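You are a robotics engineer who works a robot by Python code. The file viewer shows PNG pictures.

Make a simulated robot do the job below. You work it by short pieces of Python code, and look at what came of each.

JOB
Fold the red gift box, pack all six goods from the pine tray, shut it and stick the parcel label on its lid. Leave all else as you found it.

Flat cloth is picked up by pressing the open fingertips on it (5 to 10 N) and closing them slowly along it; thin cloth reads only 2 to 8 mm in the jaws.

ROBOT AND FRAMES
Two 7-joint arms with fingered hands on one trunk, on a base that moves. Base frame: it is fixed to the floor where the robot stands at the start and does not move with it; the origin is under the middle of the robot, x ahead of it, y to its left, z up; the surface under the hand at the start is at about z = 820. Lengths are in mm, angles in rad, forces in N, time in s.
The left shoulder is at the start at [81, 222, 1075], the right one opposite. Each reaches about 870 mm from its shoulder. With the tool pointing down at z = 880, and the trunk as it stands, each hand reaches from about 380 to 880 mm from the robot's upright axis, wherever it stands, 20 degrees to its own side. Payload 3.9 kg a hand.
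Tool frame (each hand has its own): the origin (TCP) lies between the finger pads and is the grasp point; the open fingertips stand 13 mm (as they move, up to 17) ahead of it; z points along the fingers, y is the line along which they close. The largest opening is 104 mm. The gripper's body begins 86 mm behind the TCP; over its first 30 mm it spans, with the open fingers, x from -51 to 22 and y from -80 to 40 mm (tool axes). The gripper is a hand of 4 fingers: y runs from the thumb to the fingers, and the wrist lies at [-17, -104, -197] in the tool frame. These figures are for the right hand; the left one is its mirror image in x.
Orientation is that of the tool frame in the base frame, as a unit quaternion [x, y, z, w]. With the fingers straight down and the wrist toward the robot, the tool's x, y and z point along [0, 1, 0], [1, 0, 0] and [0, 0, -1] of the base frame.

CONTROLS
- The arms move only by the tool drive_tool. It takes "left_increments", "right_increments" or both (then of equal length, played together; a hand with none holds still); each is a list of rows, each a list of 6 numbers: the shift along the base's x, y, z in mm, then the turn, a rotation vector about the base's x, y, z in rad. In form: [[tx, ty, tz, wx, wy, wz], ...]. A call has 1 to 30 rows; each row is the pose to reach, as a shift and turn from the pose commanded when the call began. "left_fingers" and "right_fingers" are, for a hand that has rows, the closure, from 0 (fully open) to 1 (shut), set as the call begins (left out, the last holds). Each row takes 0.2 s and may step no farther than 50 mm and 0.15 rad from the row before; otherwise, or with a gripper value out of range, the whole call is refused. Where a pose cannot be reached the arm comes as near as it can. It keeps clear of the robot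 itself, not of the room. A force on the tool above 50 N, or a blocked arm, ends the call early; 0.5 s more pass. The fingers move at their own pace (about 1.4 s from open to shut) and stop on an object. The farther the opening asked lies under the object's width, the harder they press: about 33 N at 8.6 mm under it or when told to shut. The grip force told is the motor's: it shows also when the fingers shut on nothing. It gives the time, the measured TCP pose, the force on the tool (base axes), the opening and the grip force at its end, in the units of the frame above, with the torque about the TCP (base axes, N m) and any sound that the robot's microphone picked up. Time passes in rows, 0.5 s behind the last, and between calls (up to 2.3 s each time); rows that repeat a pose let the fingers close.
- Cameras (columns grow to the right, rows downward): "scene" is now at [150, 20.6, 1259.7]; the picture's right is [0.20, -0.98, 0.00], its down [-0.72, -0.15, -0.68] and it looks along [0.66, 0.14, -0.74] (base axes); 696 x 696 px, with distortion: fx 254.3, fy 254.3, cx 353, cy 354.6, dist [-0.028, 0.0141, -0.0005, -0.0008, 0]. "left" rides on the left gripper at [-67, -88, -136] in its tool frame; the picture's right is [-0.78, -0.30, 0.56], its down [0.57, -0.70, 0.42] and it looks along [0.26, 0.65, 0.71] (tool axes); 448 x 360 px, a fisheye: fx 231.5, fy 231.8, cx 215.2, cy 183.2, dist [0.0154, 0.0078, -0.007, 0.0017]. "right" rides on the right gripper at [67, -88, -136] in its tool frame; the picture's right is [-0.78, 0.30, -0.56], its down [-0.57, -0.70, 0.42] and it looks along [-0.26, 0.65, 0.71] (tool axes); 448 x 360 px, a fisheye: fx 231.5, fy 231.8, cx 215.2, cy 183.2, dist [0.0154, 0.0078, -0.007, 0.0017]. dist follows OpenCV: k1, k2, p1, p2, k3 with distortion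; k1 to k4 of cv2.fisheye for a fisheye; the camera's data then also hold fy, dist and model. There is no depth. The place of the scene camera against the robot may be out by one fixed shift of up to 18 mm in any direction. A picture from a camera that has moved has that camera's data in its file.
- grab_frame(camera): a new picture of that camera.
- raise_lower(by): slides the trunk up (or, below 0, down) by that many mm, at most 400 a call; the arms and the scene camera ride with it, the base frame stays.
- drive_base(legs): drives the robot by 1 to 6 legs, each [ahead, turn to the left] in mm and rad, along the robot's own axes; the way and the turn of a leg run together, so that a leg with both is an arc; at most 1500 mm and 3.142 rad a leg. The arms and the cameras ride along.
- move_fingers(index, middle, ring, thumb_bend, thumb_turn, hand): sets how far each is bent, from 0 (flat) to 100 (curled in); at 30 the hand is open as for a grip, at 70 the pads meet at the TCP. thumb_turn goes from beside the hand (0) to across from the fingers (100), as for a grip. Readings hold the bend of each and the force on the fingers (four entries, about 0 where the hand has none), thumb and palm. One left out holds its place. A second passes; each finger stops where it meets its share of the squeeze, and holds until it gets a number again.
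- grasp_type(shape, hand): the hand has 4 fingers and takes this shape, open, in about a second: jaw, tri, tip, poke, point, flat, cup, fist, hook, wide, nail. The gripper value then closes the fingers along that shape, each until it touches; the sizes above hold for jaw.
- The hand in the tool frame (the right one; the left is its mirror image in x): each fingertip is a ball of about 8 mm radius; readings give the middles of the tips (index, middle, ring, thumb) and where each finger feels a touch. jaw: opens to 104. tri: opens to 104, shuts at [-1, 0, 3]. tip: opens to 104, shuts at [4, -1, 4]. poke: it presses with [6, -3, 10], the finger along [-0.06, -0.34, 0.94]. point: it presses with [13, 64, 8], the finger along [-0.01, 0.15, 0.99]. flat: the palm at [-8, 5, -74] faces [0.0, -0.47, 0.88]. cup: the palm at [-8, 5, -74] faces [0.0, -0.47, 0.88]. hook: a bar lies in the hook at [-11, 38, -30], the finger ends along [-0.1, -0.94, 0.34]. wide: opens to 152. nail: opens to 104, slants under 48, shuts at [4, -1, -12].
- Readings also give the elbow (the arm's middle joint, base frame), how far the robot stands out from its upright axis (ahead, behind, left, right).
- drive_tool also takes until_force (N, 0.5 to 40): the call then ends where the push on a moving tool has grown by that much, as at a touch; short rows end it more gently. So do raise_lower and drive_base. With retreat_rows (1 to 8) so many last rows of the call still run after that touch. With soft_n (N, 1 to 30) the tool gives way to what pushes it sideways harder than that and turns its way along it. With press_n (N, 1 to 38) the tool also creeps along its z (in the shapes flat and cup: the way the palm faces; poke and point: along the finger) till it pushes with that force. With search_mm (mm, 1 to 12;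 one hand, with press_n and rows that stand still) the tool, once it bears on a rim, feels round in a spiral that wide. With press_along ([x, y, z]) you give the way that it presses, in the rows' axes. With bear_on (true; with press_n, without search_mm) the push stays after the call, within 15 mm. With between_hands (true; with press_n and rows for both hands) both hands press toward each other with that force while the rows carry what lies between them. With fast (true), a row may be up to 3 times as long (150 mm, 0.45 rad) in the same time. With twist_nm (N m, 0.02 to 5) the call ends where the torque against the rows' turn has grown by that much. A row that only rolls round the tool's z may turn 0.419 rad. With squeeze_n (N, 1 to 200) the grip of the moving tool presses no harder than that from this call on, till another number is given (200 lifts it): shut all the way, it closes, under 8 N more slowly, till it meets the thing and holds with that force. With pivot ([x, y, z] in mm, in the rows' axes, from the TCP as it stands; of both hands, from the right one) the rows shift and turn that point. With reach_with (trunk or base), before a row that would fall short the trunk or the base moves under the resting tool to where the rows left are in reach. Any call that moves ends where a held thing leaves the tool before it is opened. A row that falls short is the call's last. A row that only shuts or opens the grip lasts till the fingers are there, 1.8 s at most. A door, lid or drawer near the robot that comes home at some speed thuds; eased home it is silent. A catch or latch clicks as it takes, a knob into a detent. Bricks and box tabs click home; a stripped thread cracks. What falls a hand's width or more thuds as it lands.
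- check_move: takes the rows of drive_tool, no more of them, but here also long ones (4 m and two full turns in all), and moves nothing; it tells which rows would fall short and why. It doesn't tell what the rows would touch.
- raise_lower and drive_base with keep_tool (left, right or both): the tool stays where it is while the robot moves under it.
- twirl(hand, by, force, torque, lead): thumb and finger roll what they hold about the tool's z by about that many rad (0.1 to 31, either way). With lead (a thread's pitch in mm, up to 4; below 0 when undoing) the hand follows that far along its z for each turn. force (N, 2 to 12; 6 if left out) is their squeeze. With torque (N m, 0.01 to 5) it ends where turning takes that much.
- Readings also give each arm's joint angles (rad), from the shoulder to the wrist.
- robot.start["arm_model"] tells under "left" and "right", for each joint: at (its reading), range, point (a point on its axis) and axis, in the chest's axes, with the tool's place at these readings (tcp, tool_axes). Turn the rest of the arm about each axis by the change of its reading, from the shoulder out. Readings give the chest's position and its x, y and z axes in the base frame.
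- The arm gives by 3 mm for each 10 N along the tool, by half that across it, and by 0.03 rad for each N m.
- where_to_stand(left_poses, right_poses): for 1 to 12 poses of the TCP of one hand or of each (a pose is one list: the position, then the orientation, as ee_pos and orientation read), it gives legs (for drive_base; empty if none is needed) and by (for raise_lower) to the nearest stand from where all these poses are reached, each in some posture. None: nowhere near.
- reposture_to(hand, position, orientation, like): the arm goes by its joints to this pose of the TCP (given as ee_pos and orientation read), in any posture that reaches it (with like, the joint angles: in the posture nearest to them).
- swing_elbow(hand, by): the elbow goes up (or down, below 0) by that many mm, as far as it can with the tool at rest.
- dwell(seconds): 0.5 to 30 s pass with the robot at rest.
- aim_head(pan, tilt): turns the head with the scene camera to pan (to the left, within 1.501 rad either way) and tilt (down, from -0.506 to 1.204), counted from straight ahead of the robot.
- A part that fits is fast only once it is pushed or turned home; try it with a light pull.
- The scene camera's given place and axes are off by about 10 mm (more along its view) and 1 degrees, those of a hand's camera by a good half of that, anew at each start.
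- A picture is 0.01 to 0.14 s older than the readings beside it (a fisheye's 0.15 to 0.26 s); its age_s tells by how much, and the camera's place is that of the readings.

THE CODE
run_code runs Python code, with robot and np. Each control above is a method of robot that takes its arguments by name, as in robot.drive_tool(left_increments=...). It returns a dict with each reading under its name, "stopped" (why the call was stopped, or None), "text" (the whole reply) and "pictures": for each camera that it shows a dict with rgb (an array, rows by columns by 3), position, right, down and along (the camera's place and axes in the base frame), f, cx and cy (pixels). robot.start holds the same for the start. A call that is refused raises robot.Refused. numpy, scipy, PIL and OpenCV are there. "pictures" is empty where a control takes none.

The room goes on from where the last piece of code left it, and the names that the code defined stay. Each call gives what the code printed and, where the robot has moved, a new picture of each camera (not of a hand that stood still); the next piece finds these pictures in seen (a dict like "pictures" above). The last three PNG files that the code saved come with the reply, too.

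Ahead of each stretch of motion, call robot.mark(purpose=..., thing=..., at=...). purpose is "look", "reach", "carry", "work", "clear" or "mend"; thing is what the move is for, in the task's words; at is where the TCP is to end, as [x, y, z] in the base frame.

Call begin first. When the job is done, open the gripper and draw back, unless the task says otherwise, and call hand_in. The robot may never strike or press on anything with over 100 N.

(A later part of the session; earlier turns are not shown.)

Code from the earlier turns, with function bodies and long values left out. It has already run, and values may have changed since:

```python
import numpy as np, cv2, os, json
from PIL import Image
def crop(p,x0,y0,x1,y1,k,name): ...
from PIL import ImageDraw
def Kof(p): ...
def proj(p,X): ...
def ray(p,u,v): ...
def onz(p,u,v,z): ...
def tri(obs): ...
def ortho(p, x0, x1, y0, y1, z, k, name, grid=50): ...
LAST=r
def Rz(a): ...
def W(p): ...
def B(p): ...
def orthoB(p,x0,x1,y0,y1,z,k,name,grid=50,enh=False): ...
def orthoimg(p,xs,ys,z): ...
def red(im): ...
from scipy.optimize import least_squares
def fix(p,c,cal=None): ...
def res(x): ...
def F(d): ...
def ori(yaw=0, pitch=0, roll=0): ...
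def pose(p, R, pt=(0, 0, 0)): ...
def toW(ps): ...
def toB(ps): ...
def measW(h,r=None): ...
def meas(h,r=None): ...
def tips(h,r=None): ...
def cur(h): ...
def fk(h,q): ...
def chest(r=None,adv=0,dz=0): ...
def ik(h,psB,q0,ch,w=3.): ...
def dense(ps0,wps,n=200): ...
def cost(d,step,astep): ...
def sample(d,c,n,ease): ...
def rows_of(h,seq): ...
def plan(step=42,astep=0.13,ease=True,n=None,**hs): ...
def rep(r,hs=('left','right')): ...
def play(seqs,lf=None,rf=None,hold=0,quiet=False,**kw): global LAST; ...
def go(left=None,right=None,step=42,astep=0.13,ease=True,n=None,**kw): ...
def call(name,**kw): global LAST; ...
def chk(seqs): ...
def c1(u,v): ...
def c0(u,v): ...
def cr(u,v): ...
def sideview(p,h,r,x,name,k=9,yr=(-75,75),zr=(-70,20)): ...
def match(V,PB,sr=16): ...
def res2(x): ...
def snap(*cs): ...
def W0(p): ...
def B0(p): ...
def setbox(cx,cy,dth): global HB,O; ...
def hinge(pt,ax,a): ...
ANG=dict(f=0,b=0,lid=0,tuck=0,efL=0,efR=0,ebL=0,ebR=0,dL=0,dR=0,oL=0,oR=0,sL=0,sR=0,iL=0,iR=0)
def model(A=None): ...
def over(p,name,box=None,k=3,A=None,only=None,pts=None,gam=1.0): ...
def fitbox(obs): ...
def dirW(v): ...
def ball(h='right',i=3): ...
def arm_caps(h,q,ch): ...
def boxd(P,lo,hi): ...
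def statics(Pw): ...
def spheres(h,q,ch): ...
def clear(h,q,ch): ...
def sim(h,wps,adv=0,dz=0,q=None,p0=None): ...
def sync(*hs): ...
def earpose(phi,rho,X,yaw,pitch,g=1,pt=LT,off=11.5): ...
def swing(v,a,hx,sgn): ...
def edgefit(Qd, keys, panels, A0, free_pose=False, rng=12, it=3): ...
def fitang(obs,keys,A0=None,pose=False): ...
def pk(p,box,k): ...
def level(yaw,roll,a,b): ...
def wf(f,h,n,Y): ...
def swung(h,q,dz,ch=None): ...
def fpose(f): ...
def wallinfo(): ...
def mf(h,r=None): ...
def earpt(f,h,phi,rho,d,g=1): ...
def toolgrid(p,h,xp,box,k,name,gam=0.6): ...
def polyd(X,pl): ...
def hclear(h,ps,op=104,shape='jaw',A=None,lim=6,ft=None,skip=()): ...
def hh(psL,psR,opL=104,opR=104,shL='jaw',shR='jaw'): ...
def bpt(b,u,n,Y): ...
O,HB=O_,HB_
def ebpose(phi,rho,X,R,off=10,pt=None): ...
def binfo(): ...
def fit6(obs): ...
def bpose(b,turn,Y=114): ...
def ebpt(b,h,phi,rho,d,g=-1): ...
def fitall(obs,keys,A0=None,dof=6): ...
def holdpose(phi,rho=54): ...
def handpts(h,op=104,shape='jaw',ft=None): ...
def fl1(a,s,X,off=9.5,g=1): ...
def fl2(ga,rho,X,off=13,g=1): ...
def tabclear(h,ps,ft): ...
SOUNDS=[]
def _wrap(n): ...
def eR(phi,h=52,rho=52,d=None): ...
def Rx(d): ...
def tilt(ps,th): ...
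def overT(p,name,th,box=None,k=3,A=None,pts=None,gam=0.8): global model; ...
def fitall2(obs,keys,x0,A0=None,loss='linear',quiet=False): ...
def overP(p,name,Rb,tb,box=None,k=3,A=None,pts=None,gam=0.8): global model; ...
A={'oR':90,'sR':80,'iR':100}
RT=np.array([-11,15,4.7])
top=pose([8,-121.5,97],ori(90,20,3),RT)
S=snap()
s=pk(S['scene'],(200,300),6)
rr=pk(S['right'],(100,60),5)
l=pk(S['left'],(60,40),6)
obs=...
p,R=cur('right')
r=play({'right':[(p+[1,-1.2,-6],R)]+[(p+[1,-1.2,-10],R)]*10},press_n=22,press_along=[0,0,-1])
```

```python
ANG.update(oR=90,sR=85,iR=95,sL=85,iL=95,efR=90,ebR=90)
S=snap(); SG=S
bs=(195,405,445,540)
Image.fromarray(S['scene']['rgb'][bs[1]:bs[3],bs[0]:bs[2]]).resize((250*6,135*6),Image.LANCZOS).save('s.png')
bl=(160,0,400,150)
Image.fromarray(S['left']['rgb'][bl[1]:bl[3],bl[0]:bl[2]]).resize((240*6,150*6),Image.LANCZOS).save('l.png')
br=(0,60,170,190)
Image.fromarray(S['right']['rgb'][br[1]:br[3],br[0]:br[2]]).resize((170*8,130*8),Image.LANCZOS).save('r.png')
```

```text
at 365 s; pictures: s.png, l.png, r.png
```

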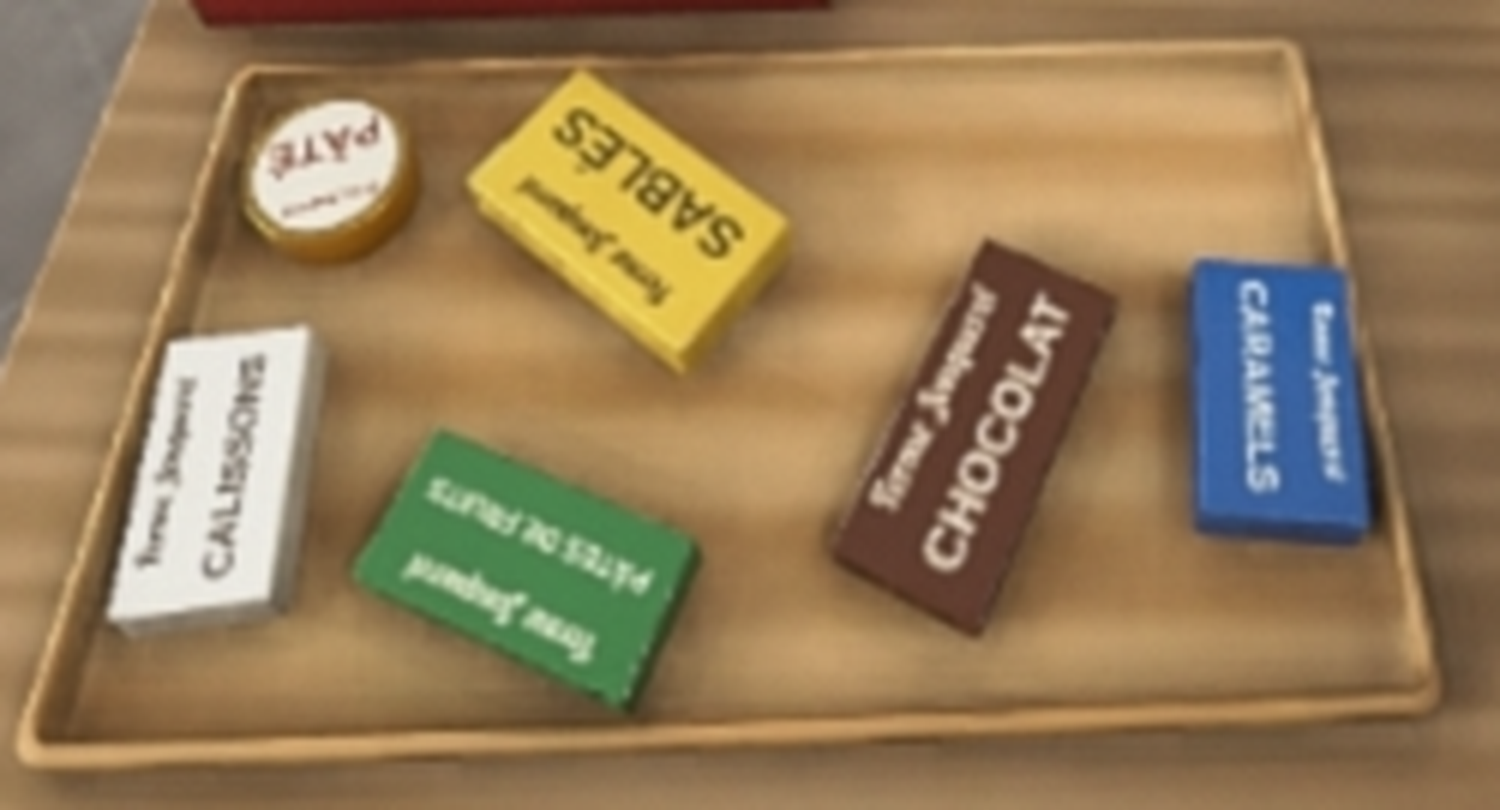

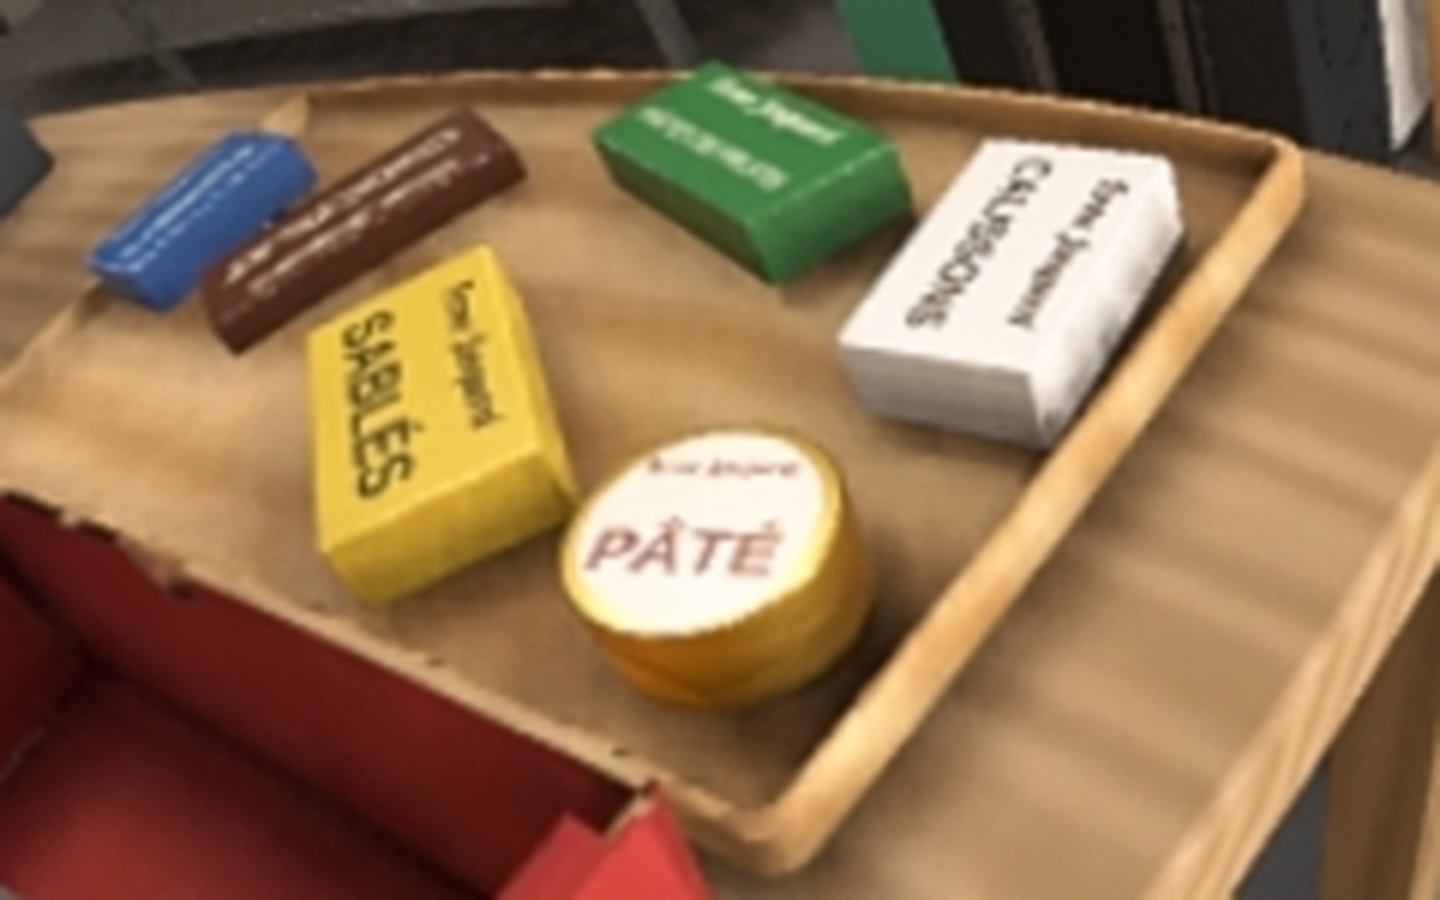

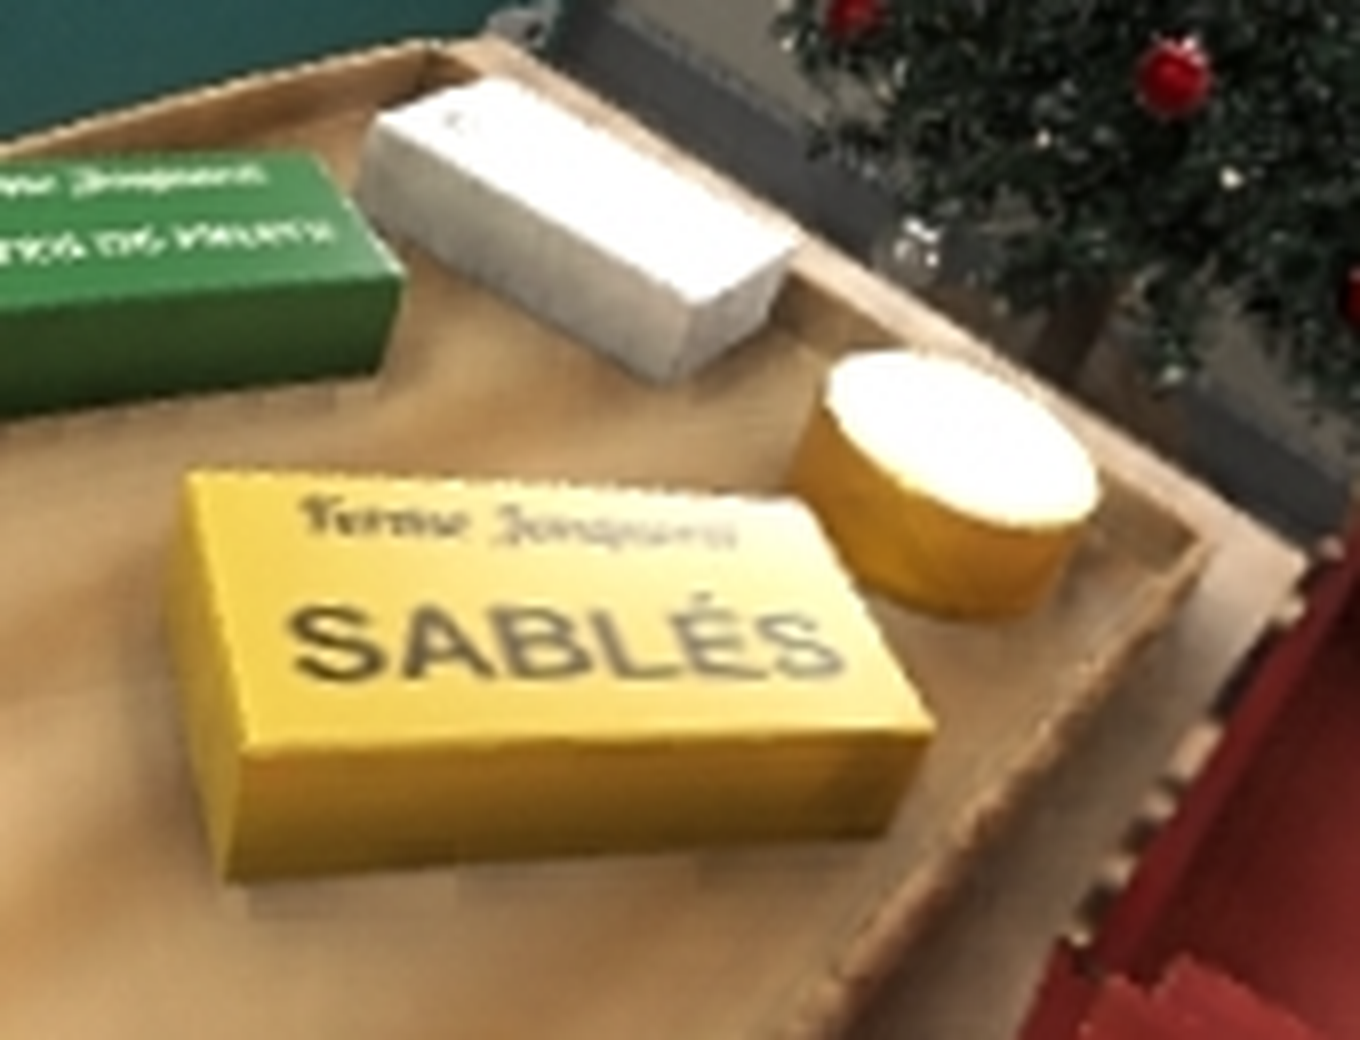

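```python
setbox(3.7,-3,1.8)
s=pk(SG['scene'],bs,6); l=pk(SG['left'],bl,6); rr=pk(SG['right'],br,8)
# corner code: (a,b,top) a along length, b along width
GO={
'yellow':([-150,-60,50,100,55,33],[s(583,68)+((1,-1,1),),s(790,225)+((-1,-1,1),),s(680,360)+((-1,1,1),),s(468,183)+((1,1,1),),
   l(322,553)+((1,-1,1),),l(310,333)+((-1,-1,1),),l(487,245)+((-1,1,1),),l(545,455)+((1,1,1),),l(368,608)+((1,-1,0),),l(578,510)+((1,1,0),),
   rr(187,472)+((-1,1,1),),rr(805,500)+((1,1,1),),rr(935,724)+((1,-1,1),),rr(243,745)+((-1,-1,1),),rr(225,882)+((-1,-1,0),),rr(885,835)+((1,-1,0),)]),
'white':([-255,60,0,85,50,33],[s(168,338)+((1,1,1),),s(305,325)+((1,-1,1),),s(272,600)+((-1,-1,1),),s(108,618)+((-1,1,1),),s(127,640)+((-1,1,0),),
   l(838,342)+((1,-1,1),),l(1028,372)+((1,1,1),),l(1168,155)+((-1,1,1),),l(985,138)+((-1,-1,1),),l(868,410)+((1,-1,0),),l(1043,450)+((1,1,0),),
   rr(378,118)+((-1,-1,1),),rr(490,76)+((-1,1,1),),rr(798,240)+((1,1,1),),rr(692,302)+((1,-1,1),),rr(668,383)+((1,-1,0),),rr(355,195)+((-1,-1,0),)]),
'green':([-275,-40,65,90,50,30],[s(440,428)+((1,-1,1),),s(692,540)+((-1,-1,1),),s(627,705)+((-1,1,1),),s(352,572)+((1,1,1),),
   l(748,215)+((1,-1,1),),l(592,135)+((-1,-1,1),),l(712,60)+((-1,1,1),),l(893,148)+((1,1,1),),l(775,285)+((1,-1,0),),l(912,210)+((1,1,0),),
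   rr(402,272)+((1,-1,1),),rr(318,150)+((1,1,1),),rr(380,372)+((1,-1,0),)]),
'choc':([-240,-175,-28,110,50,22],[s(988,238)+((1,1,1),),s(1117,295)+((1,-1,1),),s(978,628)+((-1,-1,1),),s(835,545)+((-1,1,1),),
   l(215,312)+((1,1,1),),l(468,107)+((-1,-1,1),),l(510,145)+((-1,1,1),),l(237,353)+((1,1,0),),l(527,172)+((-1,1,0),)]),
'blue':([-240,-265,-5,85,50,27],[s(1197,260)+((1,1,1),),s(1345,267)+((1,-1,1),),s(1370,528)+((-1,-1,1),),s(1198,518)+((-1,1,1),),s(1358,545)+((-1,-1,0),),
   l(140,272)+((1,1,1),),l(88,265)+((1,-1,1),),l(232,132)+((-1,-1,1),),l(295,135)+((-1,1,1),),l(160,312)+((1,1,0),),l(318,178)+((-1,1,0),)])}
def gcorner(g,c,zb): 
    t=np.radians(g[2]); return np.array([g[0],g[1],0])+Rz(t)@np.array([c[0]*g[3]/2,c[1]*g[4]/2,g[5] if c[2] else zb])
G={}
for n,(g0,ob) in GO.items():
    f=lambda x:np.concatenate([proj(o[0],W(gcorner(x,o[3],x[6])))-np.array(o[1:3]) for o in ob])
    r_=least_squares(f,np.r_[g0,5.].astype(float),loss='soft_l1'); G[n]=r_.x; print(n,r_.x.round(1),'rms',r_.fun.std().round(2),np.abs(r_.fun).max().round(1))
tp=[s(243,185),s(345,97),s(408,150),s(295,241),l(560,560),l(735,427),l(848,510),l(660,642),rr(823,385),rr(900,350),rr(1100,495),rr(1030,528)]
def f(x): return [np.linalg.norm(B(onz(o[0],o[1],o[2],W([0,0,x[3]])[2]))[:2]-x[:2])-x[2] for o in tp]
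r_=least_squares(f,[-150,60,26,35.]); print('tin',r_.x,np.round(r_.fun,1)); G['tin']=np.array([*r_.x[:2],0,2*r_.x[2],2*r_.x[2],r_.x[3],5])
TR=[B(onz(o[0],o[1],o[2],W([0,0,18])[2])) for o in (s(238,66),s(1300,38),s(1440,700),s(15,757))]; print('tray',np.round(TR))
```

```text
box now [-68.9 189.3   0. ] 3.896496111700653
yellow [-171.4  -54.6   52.5  100.1   53.5   26.2    5.5] rms 0.86 2.5
white [-252.8   60.5    6.4   79.4   43.    24.4    5.9] rms 0.9 2.3
green [-280.1  -38.2   68.4   87.9   42.2   24.4    4.6] rms 0.84 1.9
choc [-239.9 -173.6  -27.4  107.4   47.3   17.5    4.9] rms 0.64 2.2
blue [-234.9 -266.8   -5.6   79.1   50.4   23.5    5.5] rms 0.52 1.3
tin [-155.6   52.3   27.8   26.6] [-1.7 -0.   1.3 -1.4  0.5 -2.8  0.4  2.4  2.2  2.4 -1.5 -1.9]
tray [[-109.   98.   18.]
 [-104. -299.   18.]
 [-320. -300.   18.]
 [-325.   94.   18.]]
at 365 s; pictures: none, as the robot has not moved
```

```python
PICK={'yellow':('left',-37.5,53.5),'white':('left',6.4,79.4),'tin':('left',-135,55.6),'choc':('right',62.6,47.3),'green':('right',68.4,87.9),'blue':('right',-5.6,79.1)}
PLACE={'yellow':([6,53],-90,3.5),'choc':([10,-53],90,3.5),'green':([0,-1.5],0,3.5),'white':([3,58],0,24.3),'blue':([3,-58],0,16),'tin':([4,2],0,23.5)}
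for dz in (0,110):
    print('=== dz',dz)
    for h,names in (('left',['yellow','white','tin']),('right',['choc','green','blue'])):
        wps=[]
        for n in names:
            g=G[n]; R=ori(PICK[n][1]); Rp=ori(PLACE[n][1])
            wps+=[(np.array([g[0],g[1],125.]),R),(np.array([g[0],g[1],18.]),R),(np.array([*PLACE[n][0],PLACE[n][2]+13]),Rp)]
        sim(h,wps,dz=dz)
print(robot.start['arm_model']['left'])
```

```text
=== dz 0
left [-171.4  -54.6  125. ] err 42.1/42.1 q [2.2, 1.43, -2.55, 2.22, -1.07, 0.22, 2.98] elb0 [-447.1  454.3  516. ] {}
left [-171.4  -54.6   18. ] err 0.2/42.0 q [1.83, 1.18, -2.55, 2.37, -0.13, -0.55, 1.98] elb0 [-371.2  429.5  463.7] {'goods': (37, 'palm')}
left [ 6.  53.  16.5] err 0.0/0.0 q [1.54, 1.06, -2.21, 1.29, -0.14, 0.85, 1.22] elb0 [-341.   418.6  399.5] {'goods': (37, 'palm')}
left [-252.8   60.5  125. ] err 80.6/80.6 q [-0.05, 2.55, -0.53, 2.49, -0.55, 0.02, 2.98] elb0 [-553.8  409.   579.8] {}
left [-252.8   60.5   18. ] err 38.3/71.1 q [-1.07, 2.55, 0.07, 2.49, -0.31, -0.85, 2.72] elb0 [-432.1  432.4  486.5] {'goods': (10, 'palm'), 'table': (52, 'palm')}
left [ 3.  58.  37.3] err 34.0/34.0 q [-1.13, 2.55, 0.58, 2.02, 0.52, -0.44, 1.98] elb0 [-420.6  424.7  482.8] {'goods': (28, 'palm')}
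left [-155.6   52.3  125. ] err 0.0/17.9 q [-1.09, 2.55, 0.66, 1.68, -0.34, 1.25, 0.88] elb0 [-422.1  420.9  491. ] {}
left [-155.6   52.3   18. ] err 41.8/41.8 q [-1.13, 2.55, 0.49, 1.82, -0.27, 0.89, 0.68] elb0 [-421.8  426.7  481.3] {'goods': (58, 'palm')}
left [ 4.   2.  36.5] err 59.9/59.9 q [-1.13, 2.55, 0.65, 2.08, 0.53, -0.49, 2.0] elb0 [-419.9  423.2  484.1] {'goods': (59, 'palm')}
right [-239.9 -173.6  125. ] err 10.4/10.4 q [-0.22, -0.38, -0.7, 2.49, -0.08, -1.99, -0.68] elb0 [-592.   -89.1   89.6] {'printer': (29, 'upper')}
right [-239.9 -173.6   18. ] err 0.0/0.0 q [-0.43, -0.27, -0.63, 2.38, 0.03, -1.7, -0.8] elb0 [-646.2 -120.5   88.2] {'goods': (38, 'palm')}
right [ 10.  -53.   16.5] err 0.0/0.0 q [0.8, -0.27, -0.12, 1.11, 0.54, -1.56, -1.03] elb0 [-354.8  -93.4  168.9] {'goods': (24, 'fore1'), 'table': (57, 'upper')}
right [-280.1  -38.2  125. ] err 0.0/0.0 q [-0.1, -0.29, -1.04, 2.32, -0.06, -1.89, -0.31] elb0 [-571.  -107.5   79.9] {'goods': (29, 'upper')}
right [-280.1  -38.2   18. ] err 0.0/0.0 q [-0.24, -0.09, -1.01, 2.22, -0.02, -1.54, -0.37] elb0 [-611.7 -164.1   68.5] {'goods': (38, 'palm')}
right [ 0.  -1.5 16.5] err 0.0/0.0 q [0.57, -0.38, -0.61, 1.17, -0.41, -1.37, 0.85] elb0 [-416.3  -68.1  137.2] {'goods': (29, 'fore1')}
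right [-234.9 -266.8  125. ] err 12.1/12.1 q [-0.44, -0.38, -0.87, 2.49, -0.89, -1.69, 0.1] elb0 [-644.6  -84.2  103.4] {'goods': (23, 'fore1'), 'table': (56, 'upper')}
right [-234.9 -266.8   18. ] err 0.0/4.5 q [-0.78, -0.28, -0.78, 2.41, -0.72, -1.23, 0.16] elb0 [-724.  -104.8  132.1] {'goods': (38, 'palm')}
right [  3 -58  29] err 0.0/0.0 q [0.45, -0.38, -0.5, 1.36, -0.48, -1.39, 0.66] elb0 [-437.5  -76.4  120.9] {'goods': (27, 'fore1')}
=== dz 110
left [-171.4  -54.6  125. ] err 0.1/0.3 q [-0.11, 0.5, -0.19, 2.25, -2.52, 1.34, 2.98] elb0 [-587.9  367.4  203.2] {}
left [-171.4  -54.6   18. ] err 0.0/0.0 q [-0.2, 0.49, -0.3, 2.02, -2.58, 1.03, 2.87] elb0 [-617.3  358.5  201.3] {'goods': (38, 'palm')}
left [ 6.  53.  16.5] err 0.1/0.1 q [0.57, 0.51, -0.25, 0.84, -1.87, 1.42, 1.46] elb0 [-395.5  357.2  265.6] {'goods': (37, 'palm')}
left [-252.8   60.5  125. ] err 39.3/39.3 q [-0.67, 0.03, 0.17, 2.49, -2.76, 1.28, 2.98] elb0 [-741.2  223.5  215.5] {}
left [-252.8   60.5   18. ] err 9.2/17.8 q [-0.92, -0.38, 0.06, 2.32, -2.84, 0.87, 2.54] elb0 [-750.1   96.7  261. ] {'goods': (37, 'palm')}
left [ 3.  58.  37.3] err 18.8/20.7 q [0.1, 0.16, 0.16, 1.66, -2.84, 1.13, 2.98] elb0 [-520.4  283.   179.8] {'goods': (39, 'palm')}
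left [-155.6   52.3  125. ] err 0.0/0.0 q [0.33, 0.67, -0.23, 1.57, -1.79, 1.99, 1.27] elb0 [-464.8  405.1  253.7] {}
left [-155.6   52.3   18. ] err 0.0/0.0 q [0.28, 0.61, -0.33, 1.36, -1.91, 1.81, 1.07] elb0 [-475.8  390.3  237.3] {'goods': (38, 'palm')}
left [ 4.   2.  36.5] err 34.7/34.7 q [0.11, 0.1, 0.1, 1.64, -2.84, 1.1, 2.98] elb0 [-516.3  265.5  178. ] {'goods': (39, 'palm')}
right [-239.9 -173.6  125. ] err 0.5/0.5 q [0.1, 0.75, -0.85, 2.49, 0.53, -1.24, 0.08] elb0 [-501.9 -390.8  236.8] {}
right [-239.9 -173.6   18. ] err 0.0/0.0 q [0.0, 0.71, -0.95, 2.23, 0.41, -0.97, -0.02] elb0 [-531.1 -383.2  226. ] {'goods': (38, 'palm')}
right [ 10.  -53.   16.5] err 0.1/0.1 q [0.93, 0.09, -0.87, 0.89, 1.29, -1.04, -0.96] elb0 [-309.  -165.5  300.1] {'goods': (37, 'palm')}
right [-280.1  -38.2  125. ] err 0.0/0.1 q [0.25, 0.35, -1.17, 2.29, 0.28, -1.38, 0.19] elb0 [-465.3 -279.3  191.9] {}
right [-280.1  -38.2   18. ] err 0.0/0.0 q [0.16, 0.4, -1.23, 2.05, 0.2, -1.08, 0.14] elb0 [-492.9 -294.1  188.4] {'goods': (38, 'palm')}
right [ 0.  -1.5 16.5] err 0.0/0.0 q [0.62, -0.24, -0.85, 0.93, -0.25, -1.14, 1.13] elb0 [-397.3  -97.3  242.1] {'goods': (37, 'palm')}
right [-234.9 -266.8  125. ] err 0.0/0.0 q [-0.31, 0.47, -0.84, 2.49, -0.43, -1.52, 0.86] elb0 [-629.3 -323.9  200.4] {}
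right [-234.9 -266.8   18. ] err 0.0/0.0 q [-0.38, 0.51, -0.84, 2.21, -0.48, -1.2, 1.01] elb0 [-649.1 -334.4  210.9] {'goods': (38, 'palm')}
right [  3 -58  29] err 0.0/0.0 q [0.51, -0.11, -0.8, 1.18, -0.24, -1.2, 1.0] elb0 [-407.7 -139.2  219. ] {'goods': (39, 'palm')}
{'at': [0.57701, 1.27043, 0.17069, 2.12633, 1.29765, -1.81968, 0.63652], 'range': [[-1.15192, 2.96706], [-0.40143, 2.56563], [-2.56563, 2.56563], [0.03491, 2.51327], [-2.86234, 2.86234], [-2.00713, 2.00713], [-3.00197, 3.00197]], 'point': [[69.8, 153.5, 0.1], [81.0, 222.0, 3.3], [107.8, 302.5, -14.8], [192.5, 487.4, -37.5], [263.8, 446.4, 40.1], [402.9, 362.4, 216.5], [436.0, 362.4, 172.5]], 'axis': [[0.0001, -0.9553, -0.2956], [0.838, -0.1612, 0.5212], [-0.3082, -0.9282, 0.2084], [0.5861, -0.3578, -0.727], [-0.4741, 0.5761, -0.6658], [-0.4747, -0.8041, -0.3578], [-0.6019, 0.0, 0.7985]], 'slides': [False, False, False, False, False, False, False], 'tcp': [507.3, 345.6, 19.9], 'tool_axes': [[0.0, 1.0, 0.0], [1.0, 0.0, 0.0002], [0.0002, 0.0, -1.0]]}
at 365 s; pictures: none, as the robot has not moved
```

```python
robot.mark(purpose='clear',thing='red gift box (folded; let go and rise)',at=[float(v) for v in W(cur('left')[0]+[0,0,140])])
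r=play({'left':[cur('left')]},lf=0.5)
print(tips('left'))
r=call('raise_lower',by=140); rep(r)
r=call('grasp_type',shape='tri',hand='left'); r=call('grasp_type',shape='tri',hand='right'); sync('left','right'); rep(r)
print(LAST['left_fingertips'],LAST['right_fingertips'],LAST['left_joint angles'],LAST['right_joint angles'])
S=snap()
over(S['scene'],'s.png',box=(200,300,440,480),k=6,gam=0.8)
over(S['left'],'l.png',k=3,gam=0.8)
over(S['right'],'r.png',k=3,gam=0.8)
```

```text
left_mean force [0.33, -0.55, 0.18]
   right_mean force [-1.29, -0.52, 20.85]
   right_touch [None, [-14.4, 9.9, 10.5], None, None]
   left joints allow a turn about the tool's z of [4.712, -1.222]
t=367.4 left: tcp [  0.3 128.3  44.2] dev [0.7 1.5 0.3] F [ 0.5  0.1 -0.5] w 52.0 ff [0.1, 0.0, 0.1, 0.1, 0.1, 0.1] elb [-284.4  274.2  290.4]
[[-20.   99.2  39.2]
 [  1.2  93.5  38.3]
 [ 20.7  87.3  41.6]
 [ 10.6 161.5  43.1]]
t=369.7 left: tcp [  3.8 129.1 182.5] dev [0. 0. 0.] F [-0.3  0.2 -0.6] w 52.0 ff [0.1, 0.0, 0.0, 0.0, 0.0, 0.0] elb [-282.4  274.6  430.9]
t=369.7 right: tcp [  -9.2 -132.9  209.8] dev [0. 0. 0.] F [-1.   1.   0.7] w 16.5 ff [0.1, 0.0, 0.1, 0.0, 0.0, 0.1] elb [-270.7 -508.   375.1]
t=371.6 left: tcp [  1.9 128.9 182.5] dev [0. 0. 0.] F [-0.4 -0.5 -0.3] w 101.1 ff [0.0, 0.0, 0.0, 0.1, 0.0, 0.1] elb [-282.4  274.6  430.9]
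t=371.6 right: tcp [  -9.  -132.9  210.1] dev [0. 0. 0.] F [-0.6 -0.1  0.8] w 94.5 ff [0.0, 0.0, 0.0, 0.1, 0.0, 0.0] elb [-270.4 -507.7  377.2]
[[-11.8, 57.8, 3.0], [11.4, 60.2, 4.2], [29.5, -6.2, -54.7], [-0.4, -59.6, 0.4]] [[12.2, 58.2, 3.0], [-11.1, 59.2, 4.0], [-30.1, -6.9, -51.3], [0.6, -59.5, 0.9]] [0.955, 1.038, -1.058, 0.976, -1.089, 1.504, 1.311] [0.908, 0.721, -0.864, 1.574, 1.885, -0.972, -0.871]
at 372 s; pictures: scene, right, left, s.png, l.png, r.png
```

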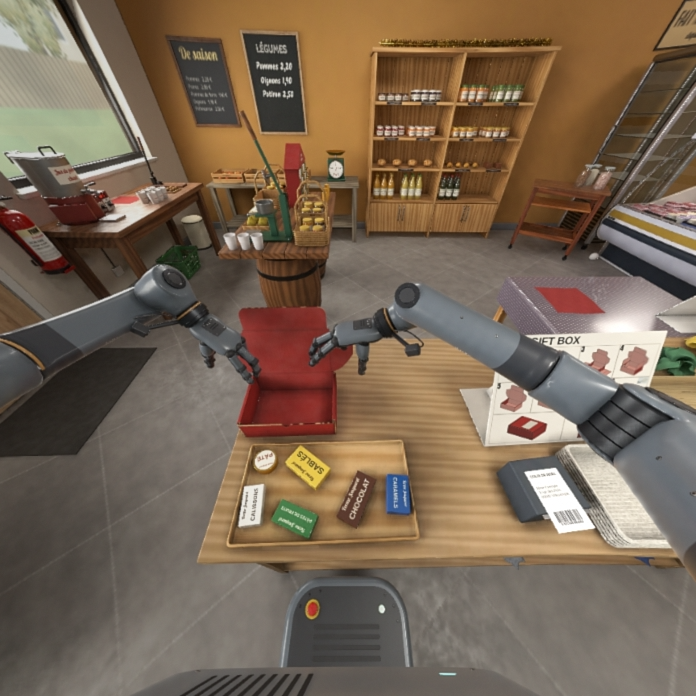

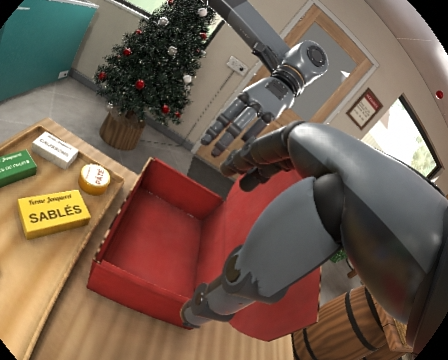

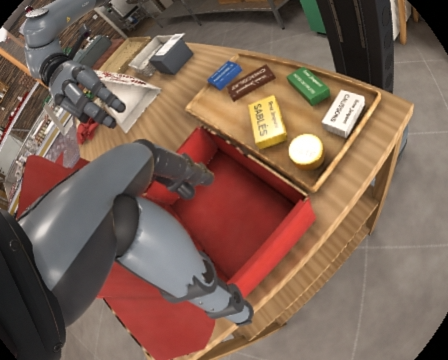

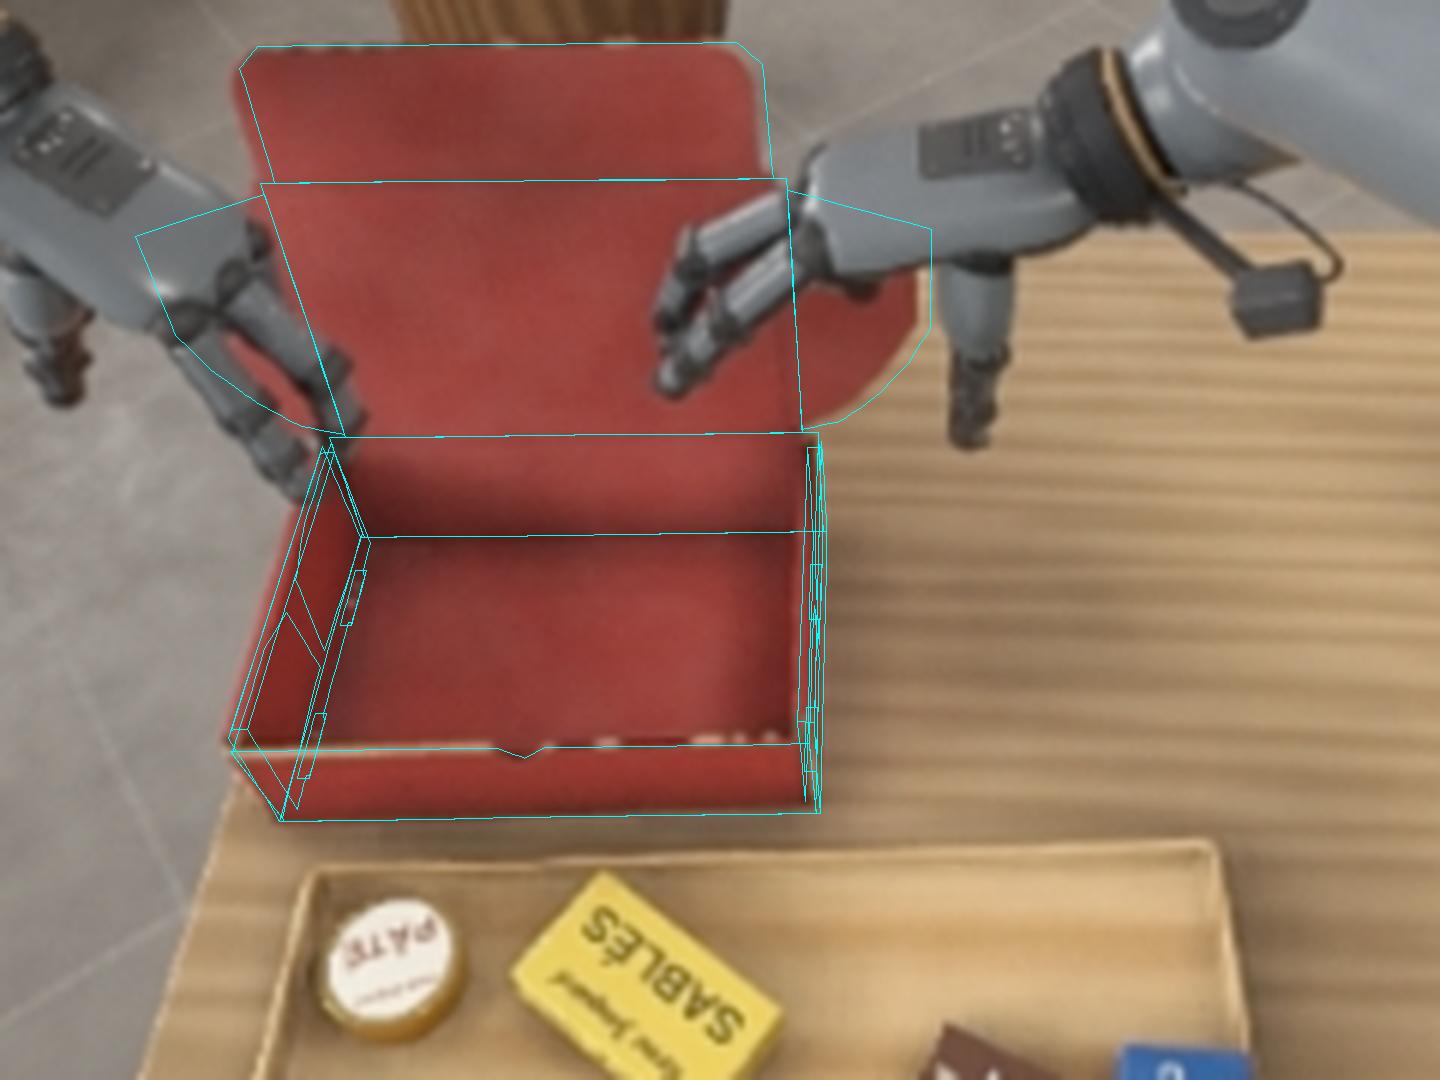

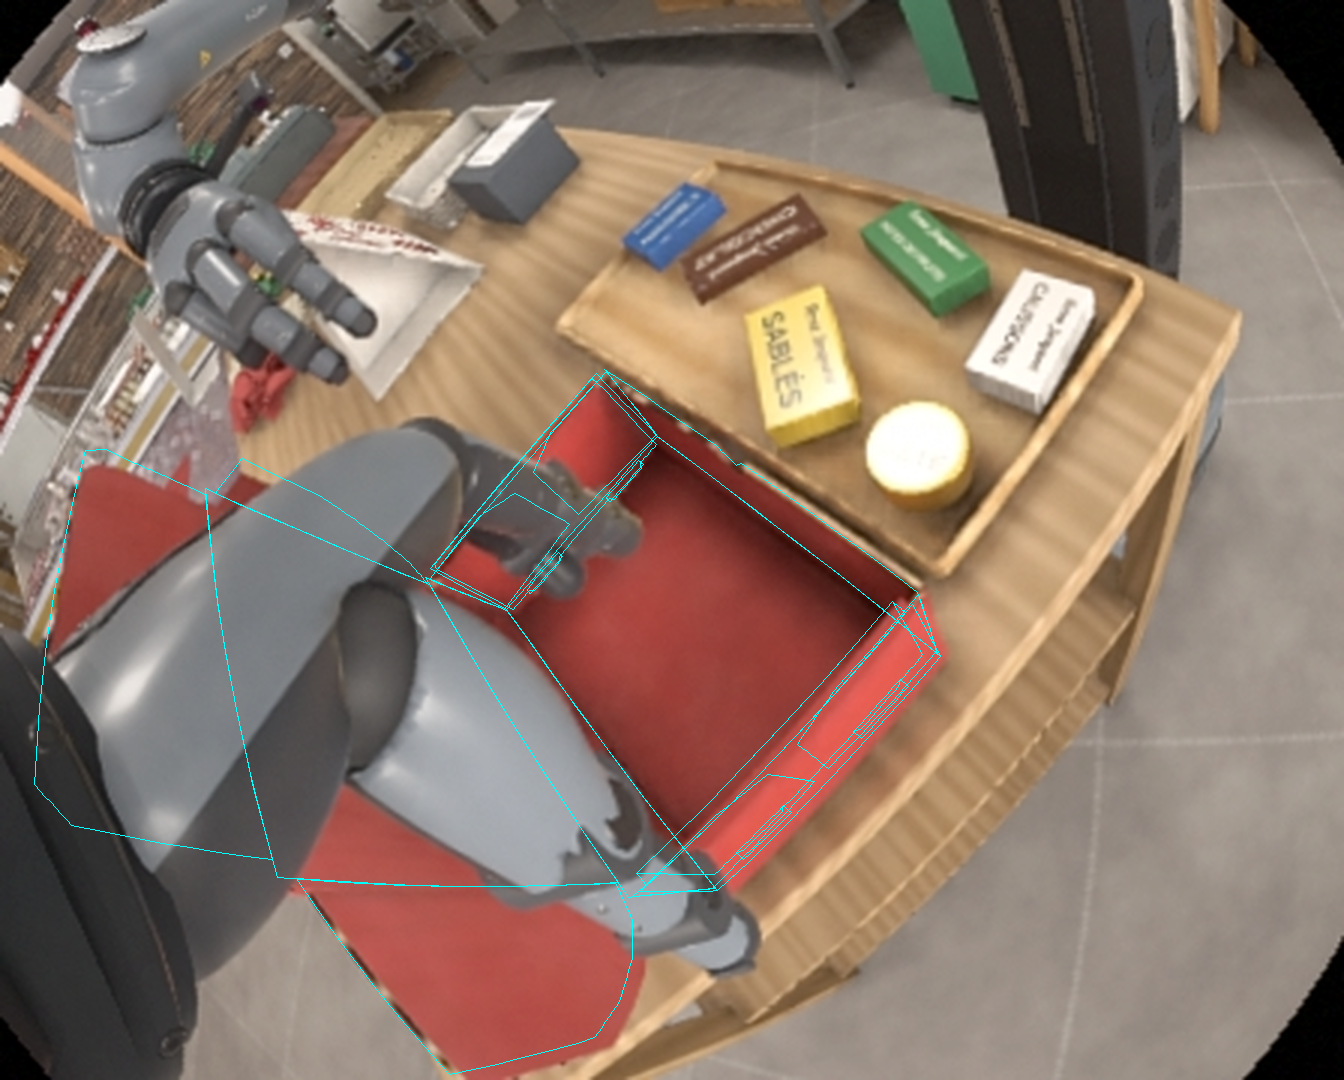

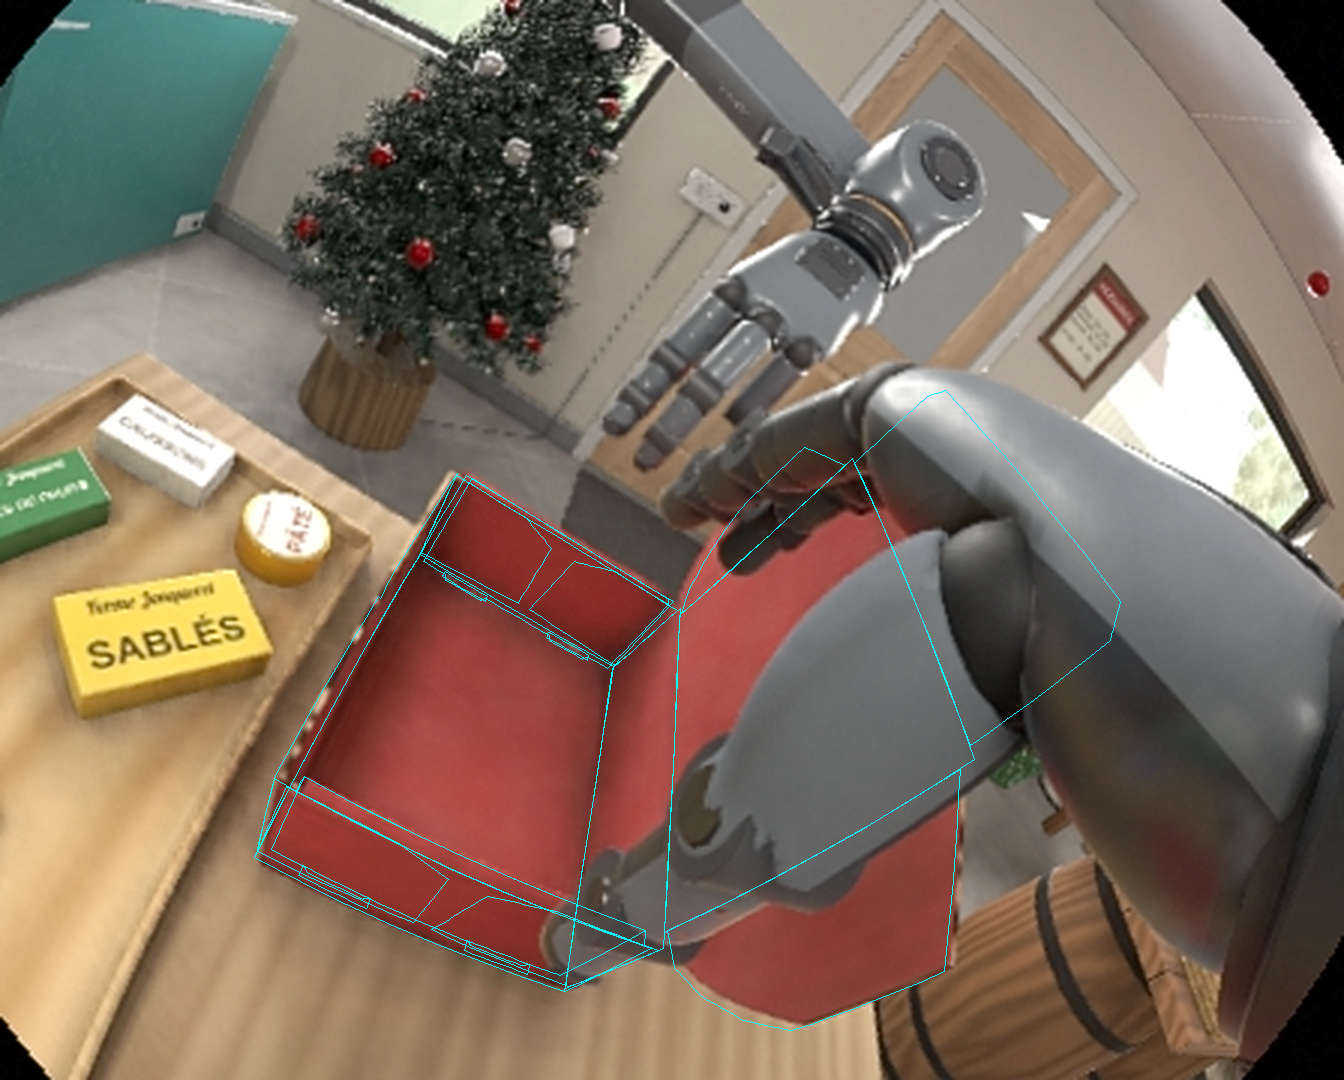

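```python
s=pk(S['scene'],(200,300),6); rr=pk(S['right'],(0,0),3); l=pk(S['left'],(0,0),3)
obs=[s(274,821)+([-81,124,0],),s(818,808)+([-81,-124,0],),s(226,751)+('f',5),s(806,738)+('f',1),s(919,322)+('dR',4),s(783,182)+('lid',1),
 rr(260,858)+([-81,-124.5,0],),rr(277,775)+('f',1),rr(452,474)+('f',5),rr(563,992)+([81,-124.5,0],),rr(950,968)+('dR',5),
 l(944,660)+([-81,124.5,0],),l(928,596)+('f',5),l(606,376)+('f',1),l(728,895)+([81,124.5,0],),l(289,890)+('lid',2)]
x3=fitall(obs,['f','b'],dof=3)
GW={n:(W([g[0],g[1],0]),g[2]+np.degrees(HB)) for n,g in G.items()}; TRW=[W(t) for t in TR]
def regoods():
    global TR
    for n,(p,a) in GW.items(): G[n][:2]=B(p)[:2]; G[n][2]=a-np.degrees(HB)
    TR=[B(t) for t in TRW]
setbox(*x3[:3]); regoods(); ANG.update(f=x3[3],b=x3[4])
def overG(p,name,box=None,k=3,names=None,pts=None,gam=0.9,GG=None):
    GG=GG or G
    H,Wd=p['rgb'].shape[:2]; x0,y0,x1,y1=box or (0,0,Wd,H)
    im=(255*(p['rgb'][y0:y1,x0:x1]/255.)**gam).astype(np.uint8)
    I=Image.fromarray(im).resize(((x1-x0)*k,(y1-y0)*k),Image.LANCZOS); D=ImageDraw.Draw(I)
    for n in names or GG:
        g=GG[n]
        if n=='tin': a=np.linspace(0,2*np.pi,25)[:-1]; pl=np.c_[g[0]+g[3]/2*np.cos(a),g[1]+g[3]/2*np.sin(a),np.full(24,g[5])]
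        else: pl=np.array([gcorner(g,c,5) for c in ((1,1,1),(1,-1,1),(-1,-1,1),(-1,1,1))])
        L=np.concatenate([np.linspace(a,b,6) for a,b in zip(pl,np.roll(pl,-1,0))]); uv=(proj(p,W(L))+.5-[x0,y0])*k
        if np.isfinite(uv).all(): D.line([tuple(v) for v in uv],fill=(255,0,255),width=1)
    for X in (pts if pts is not None else []):
        u,v=(proj(p,W(X))+.5-[x0,y0])*k; D.ellipse([u-3,v-3,u+3,v+3],outline=(0,255,255))
    I.save(name)
overG(S['scene'],'s.png',box=(220,430,430,555),k=7)
overG(S['left'],'l.png',box=(190,45,390,195),k=7)
print({n:g[:3].round(1).tolist() for n,g in G.items()})
for yl in (-39,-46):
    print(yl); chk({'left':[(np.array([-90,50,150.]),ori(-75)),(np.array([*G['yellow'][:2],90.]),ori(yl)),(np.array([*G['yellow'][:2],18.]),ori(yl)),(np.array([*G['yellow'][:2],115.]),ori(yl))]})
chk({'right':[(np.array([*G['choc'][:2],90.]),ori(62)),(np.array([*G['choc'][:2],17.]),ori(62)),(np.array([*G['choc'][:2],115.]),ori(62))]})
```

```text
pose [1.  2.5 0.5] {'f': 84.8, 'b': 85.1} 
res [[0.1, 0.8], [0.2, 0.8], [-0.1, 0.6], [-0.1, 0.6], [0.6, 0.2], [-0.6, -1.2], [-1.1, 0.7], [0.8, -0.4], [1.6, -0.9], [1.9, -0.3], [-0.4, -1.3], [1.1, -0.1], [-1.6, -1.2], [-0.3, -1.4], [-1.4, 1.3], [-2.6, -0.3]]
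box now [-68.1 191.9   0. ] 4.426163634425405
{'yellow': [-172.9, -55.5, 51.9], 'white': [-253.2, 60.3, 5.9], 'green': [-281.4, -38.1, 67.9], 'choc': [-242.5, -173.9, -27.9], 'blue': [-238.4, -267.1, -6.1], 'tin': [-156.1, 51.2, -0.5]}
-39
every row is in reach
left fingertips at the last pose, as now bent (base frame): [[740.0, 413.0, 935.0], [759.0, 426.0, 933.0], [736.0, 492.0, 991.0], [681.0, 518.0, 936.0]]
-46
every row is in reach
left fingertips at the last pose, as now bent (base frame): [[733.0, 411.0, 934.0], [754.0, 421.0, 933.0], [739.0, 489.0, 991.0], [687.0, 521.0, 936.0]]
every row is in reach
right fingertips at the last pose, as now bent (base frame): [[650.0, 426.0, 933.0], [667.0, 410.0, 931.0], [635.0, 349.0, 989.0], [576.0, 332.0, 934.0]]
at 375 s; pictures: scene, s.png, l.png
```

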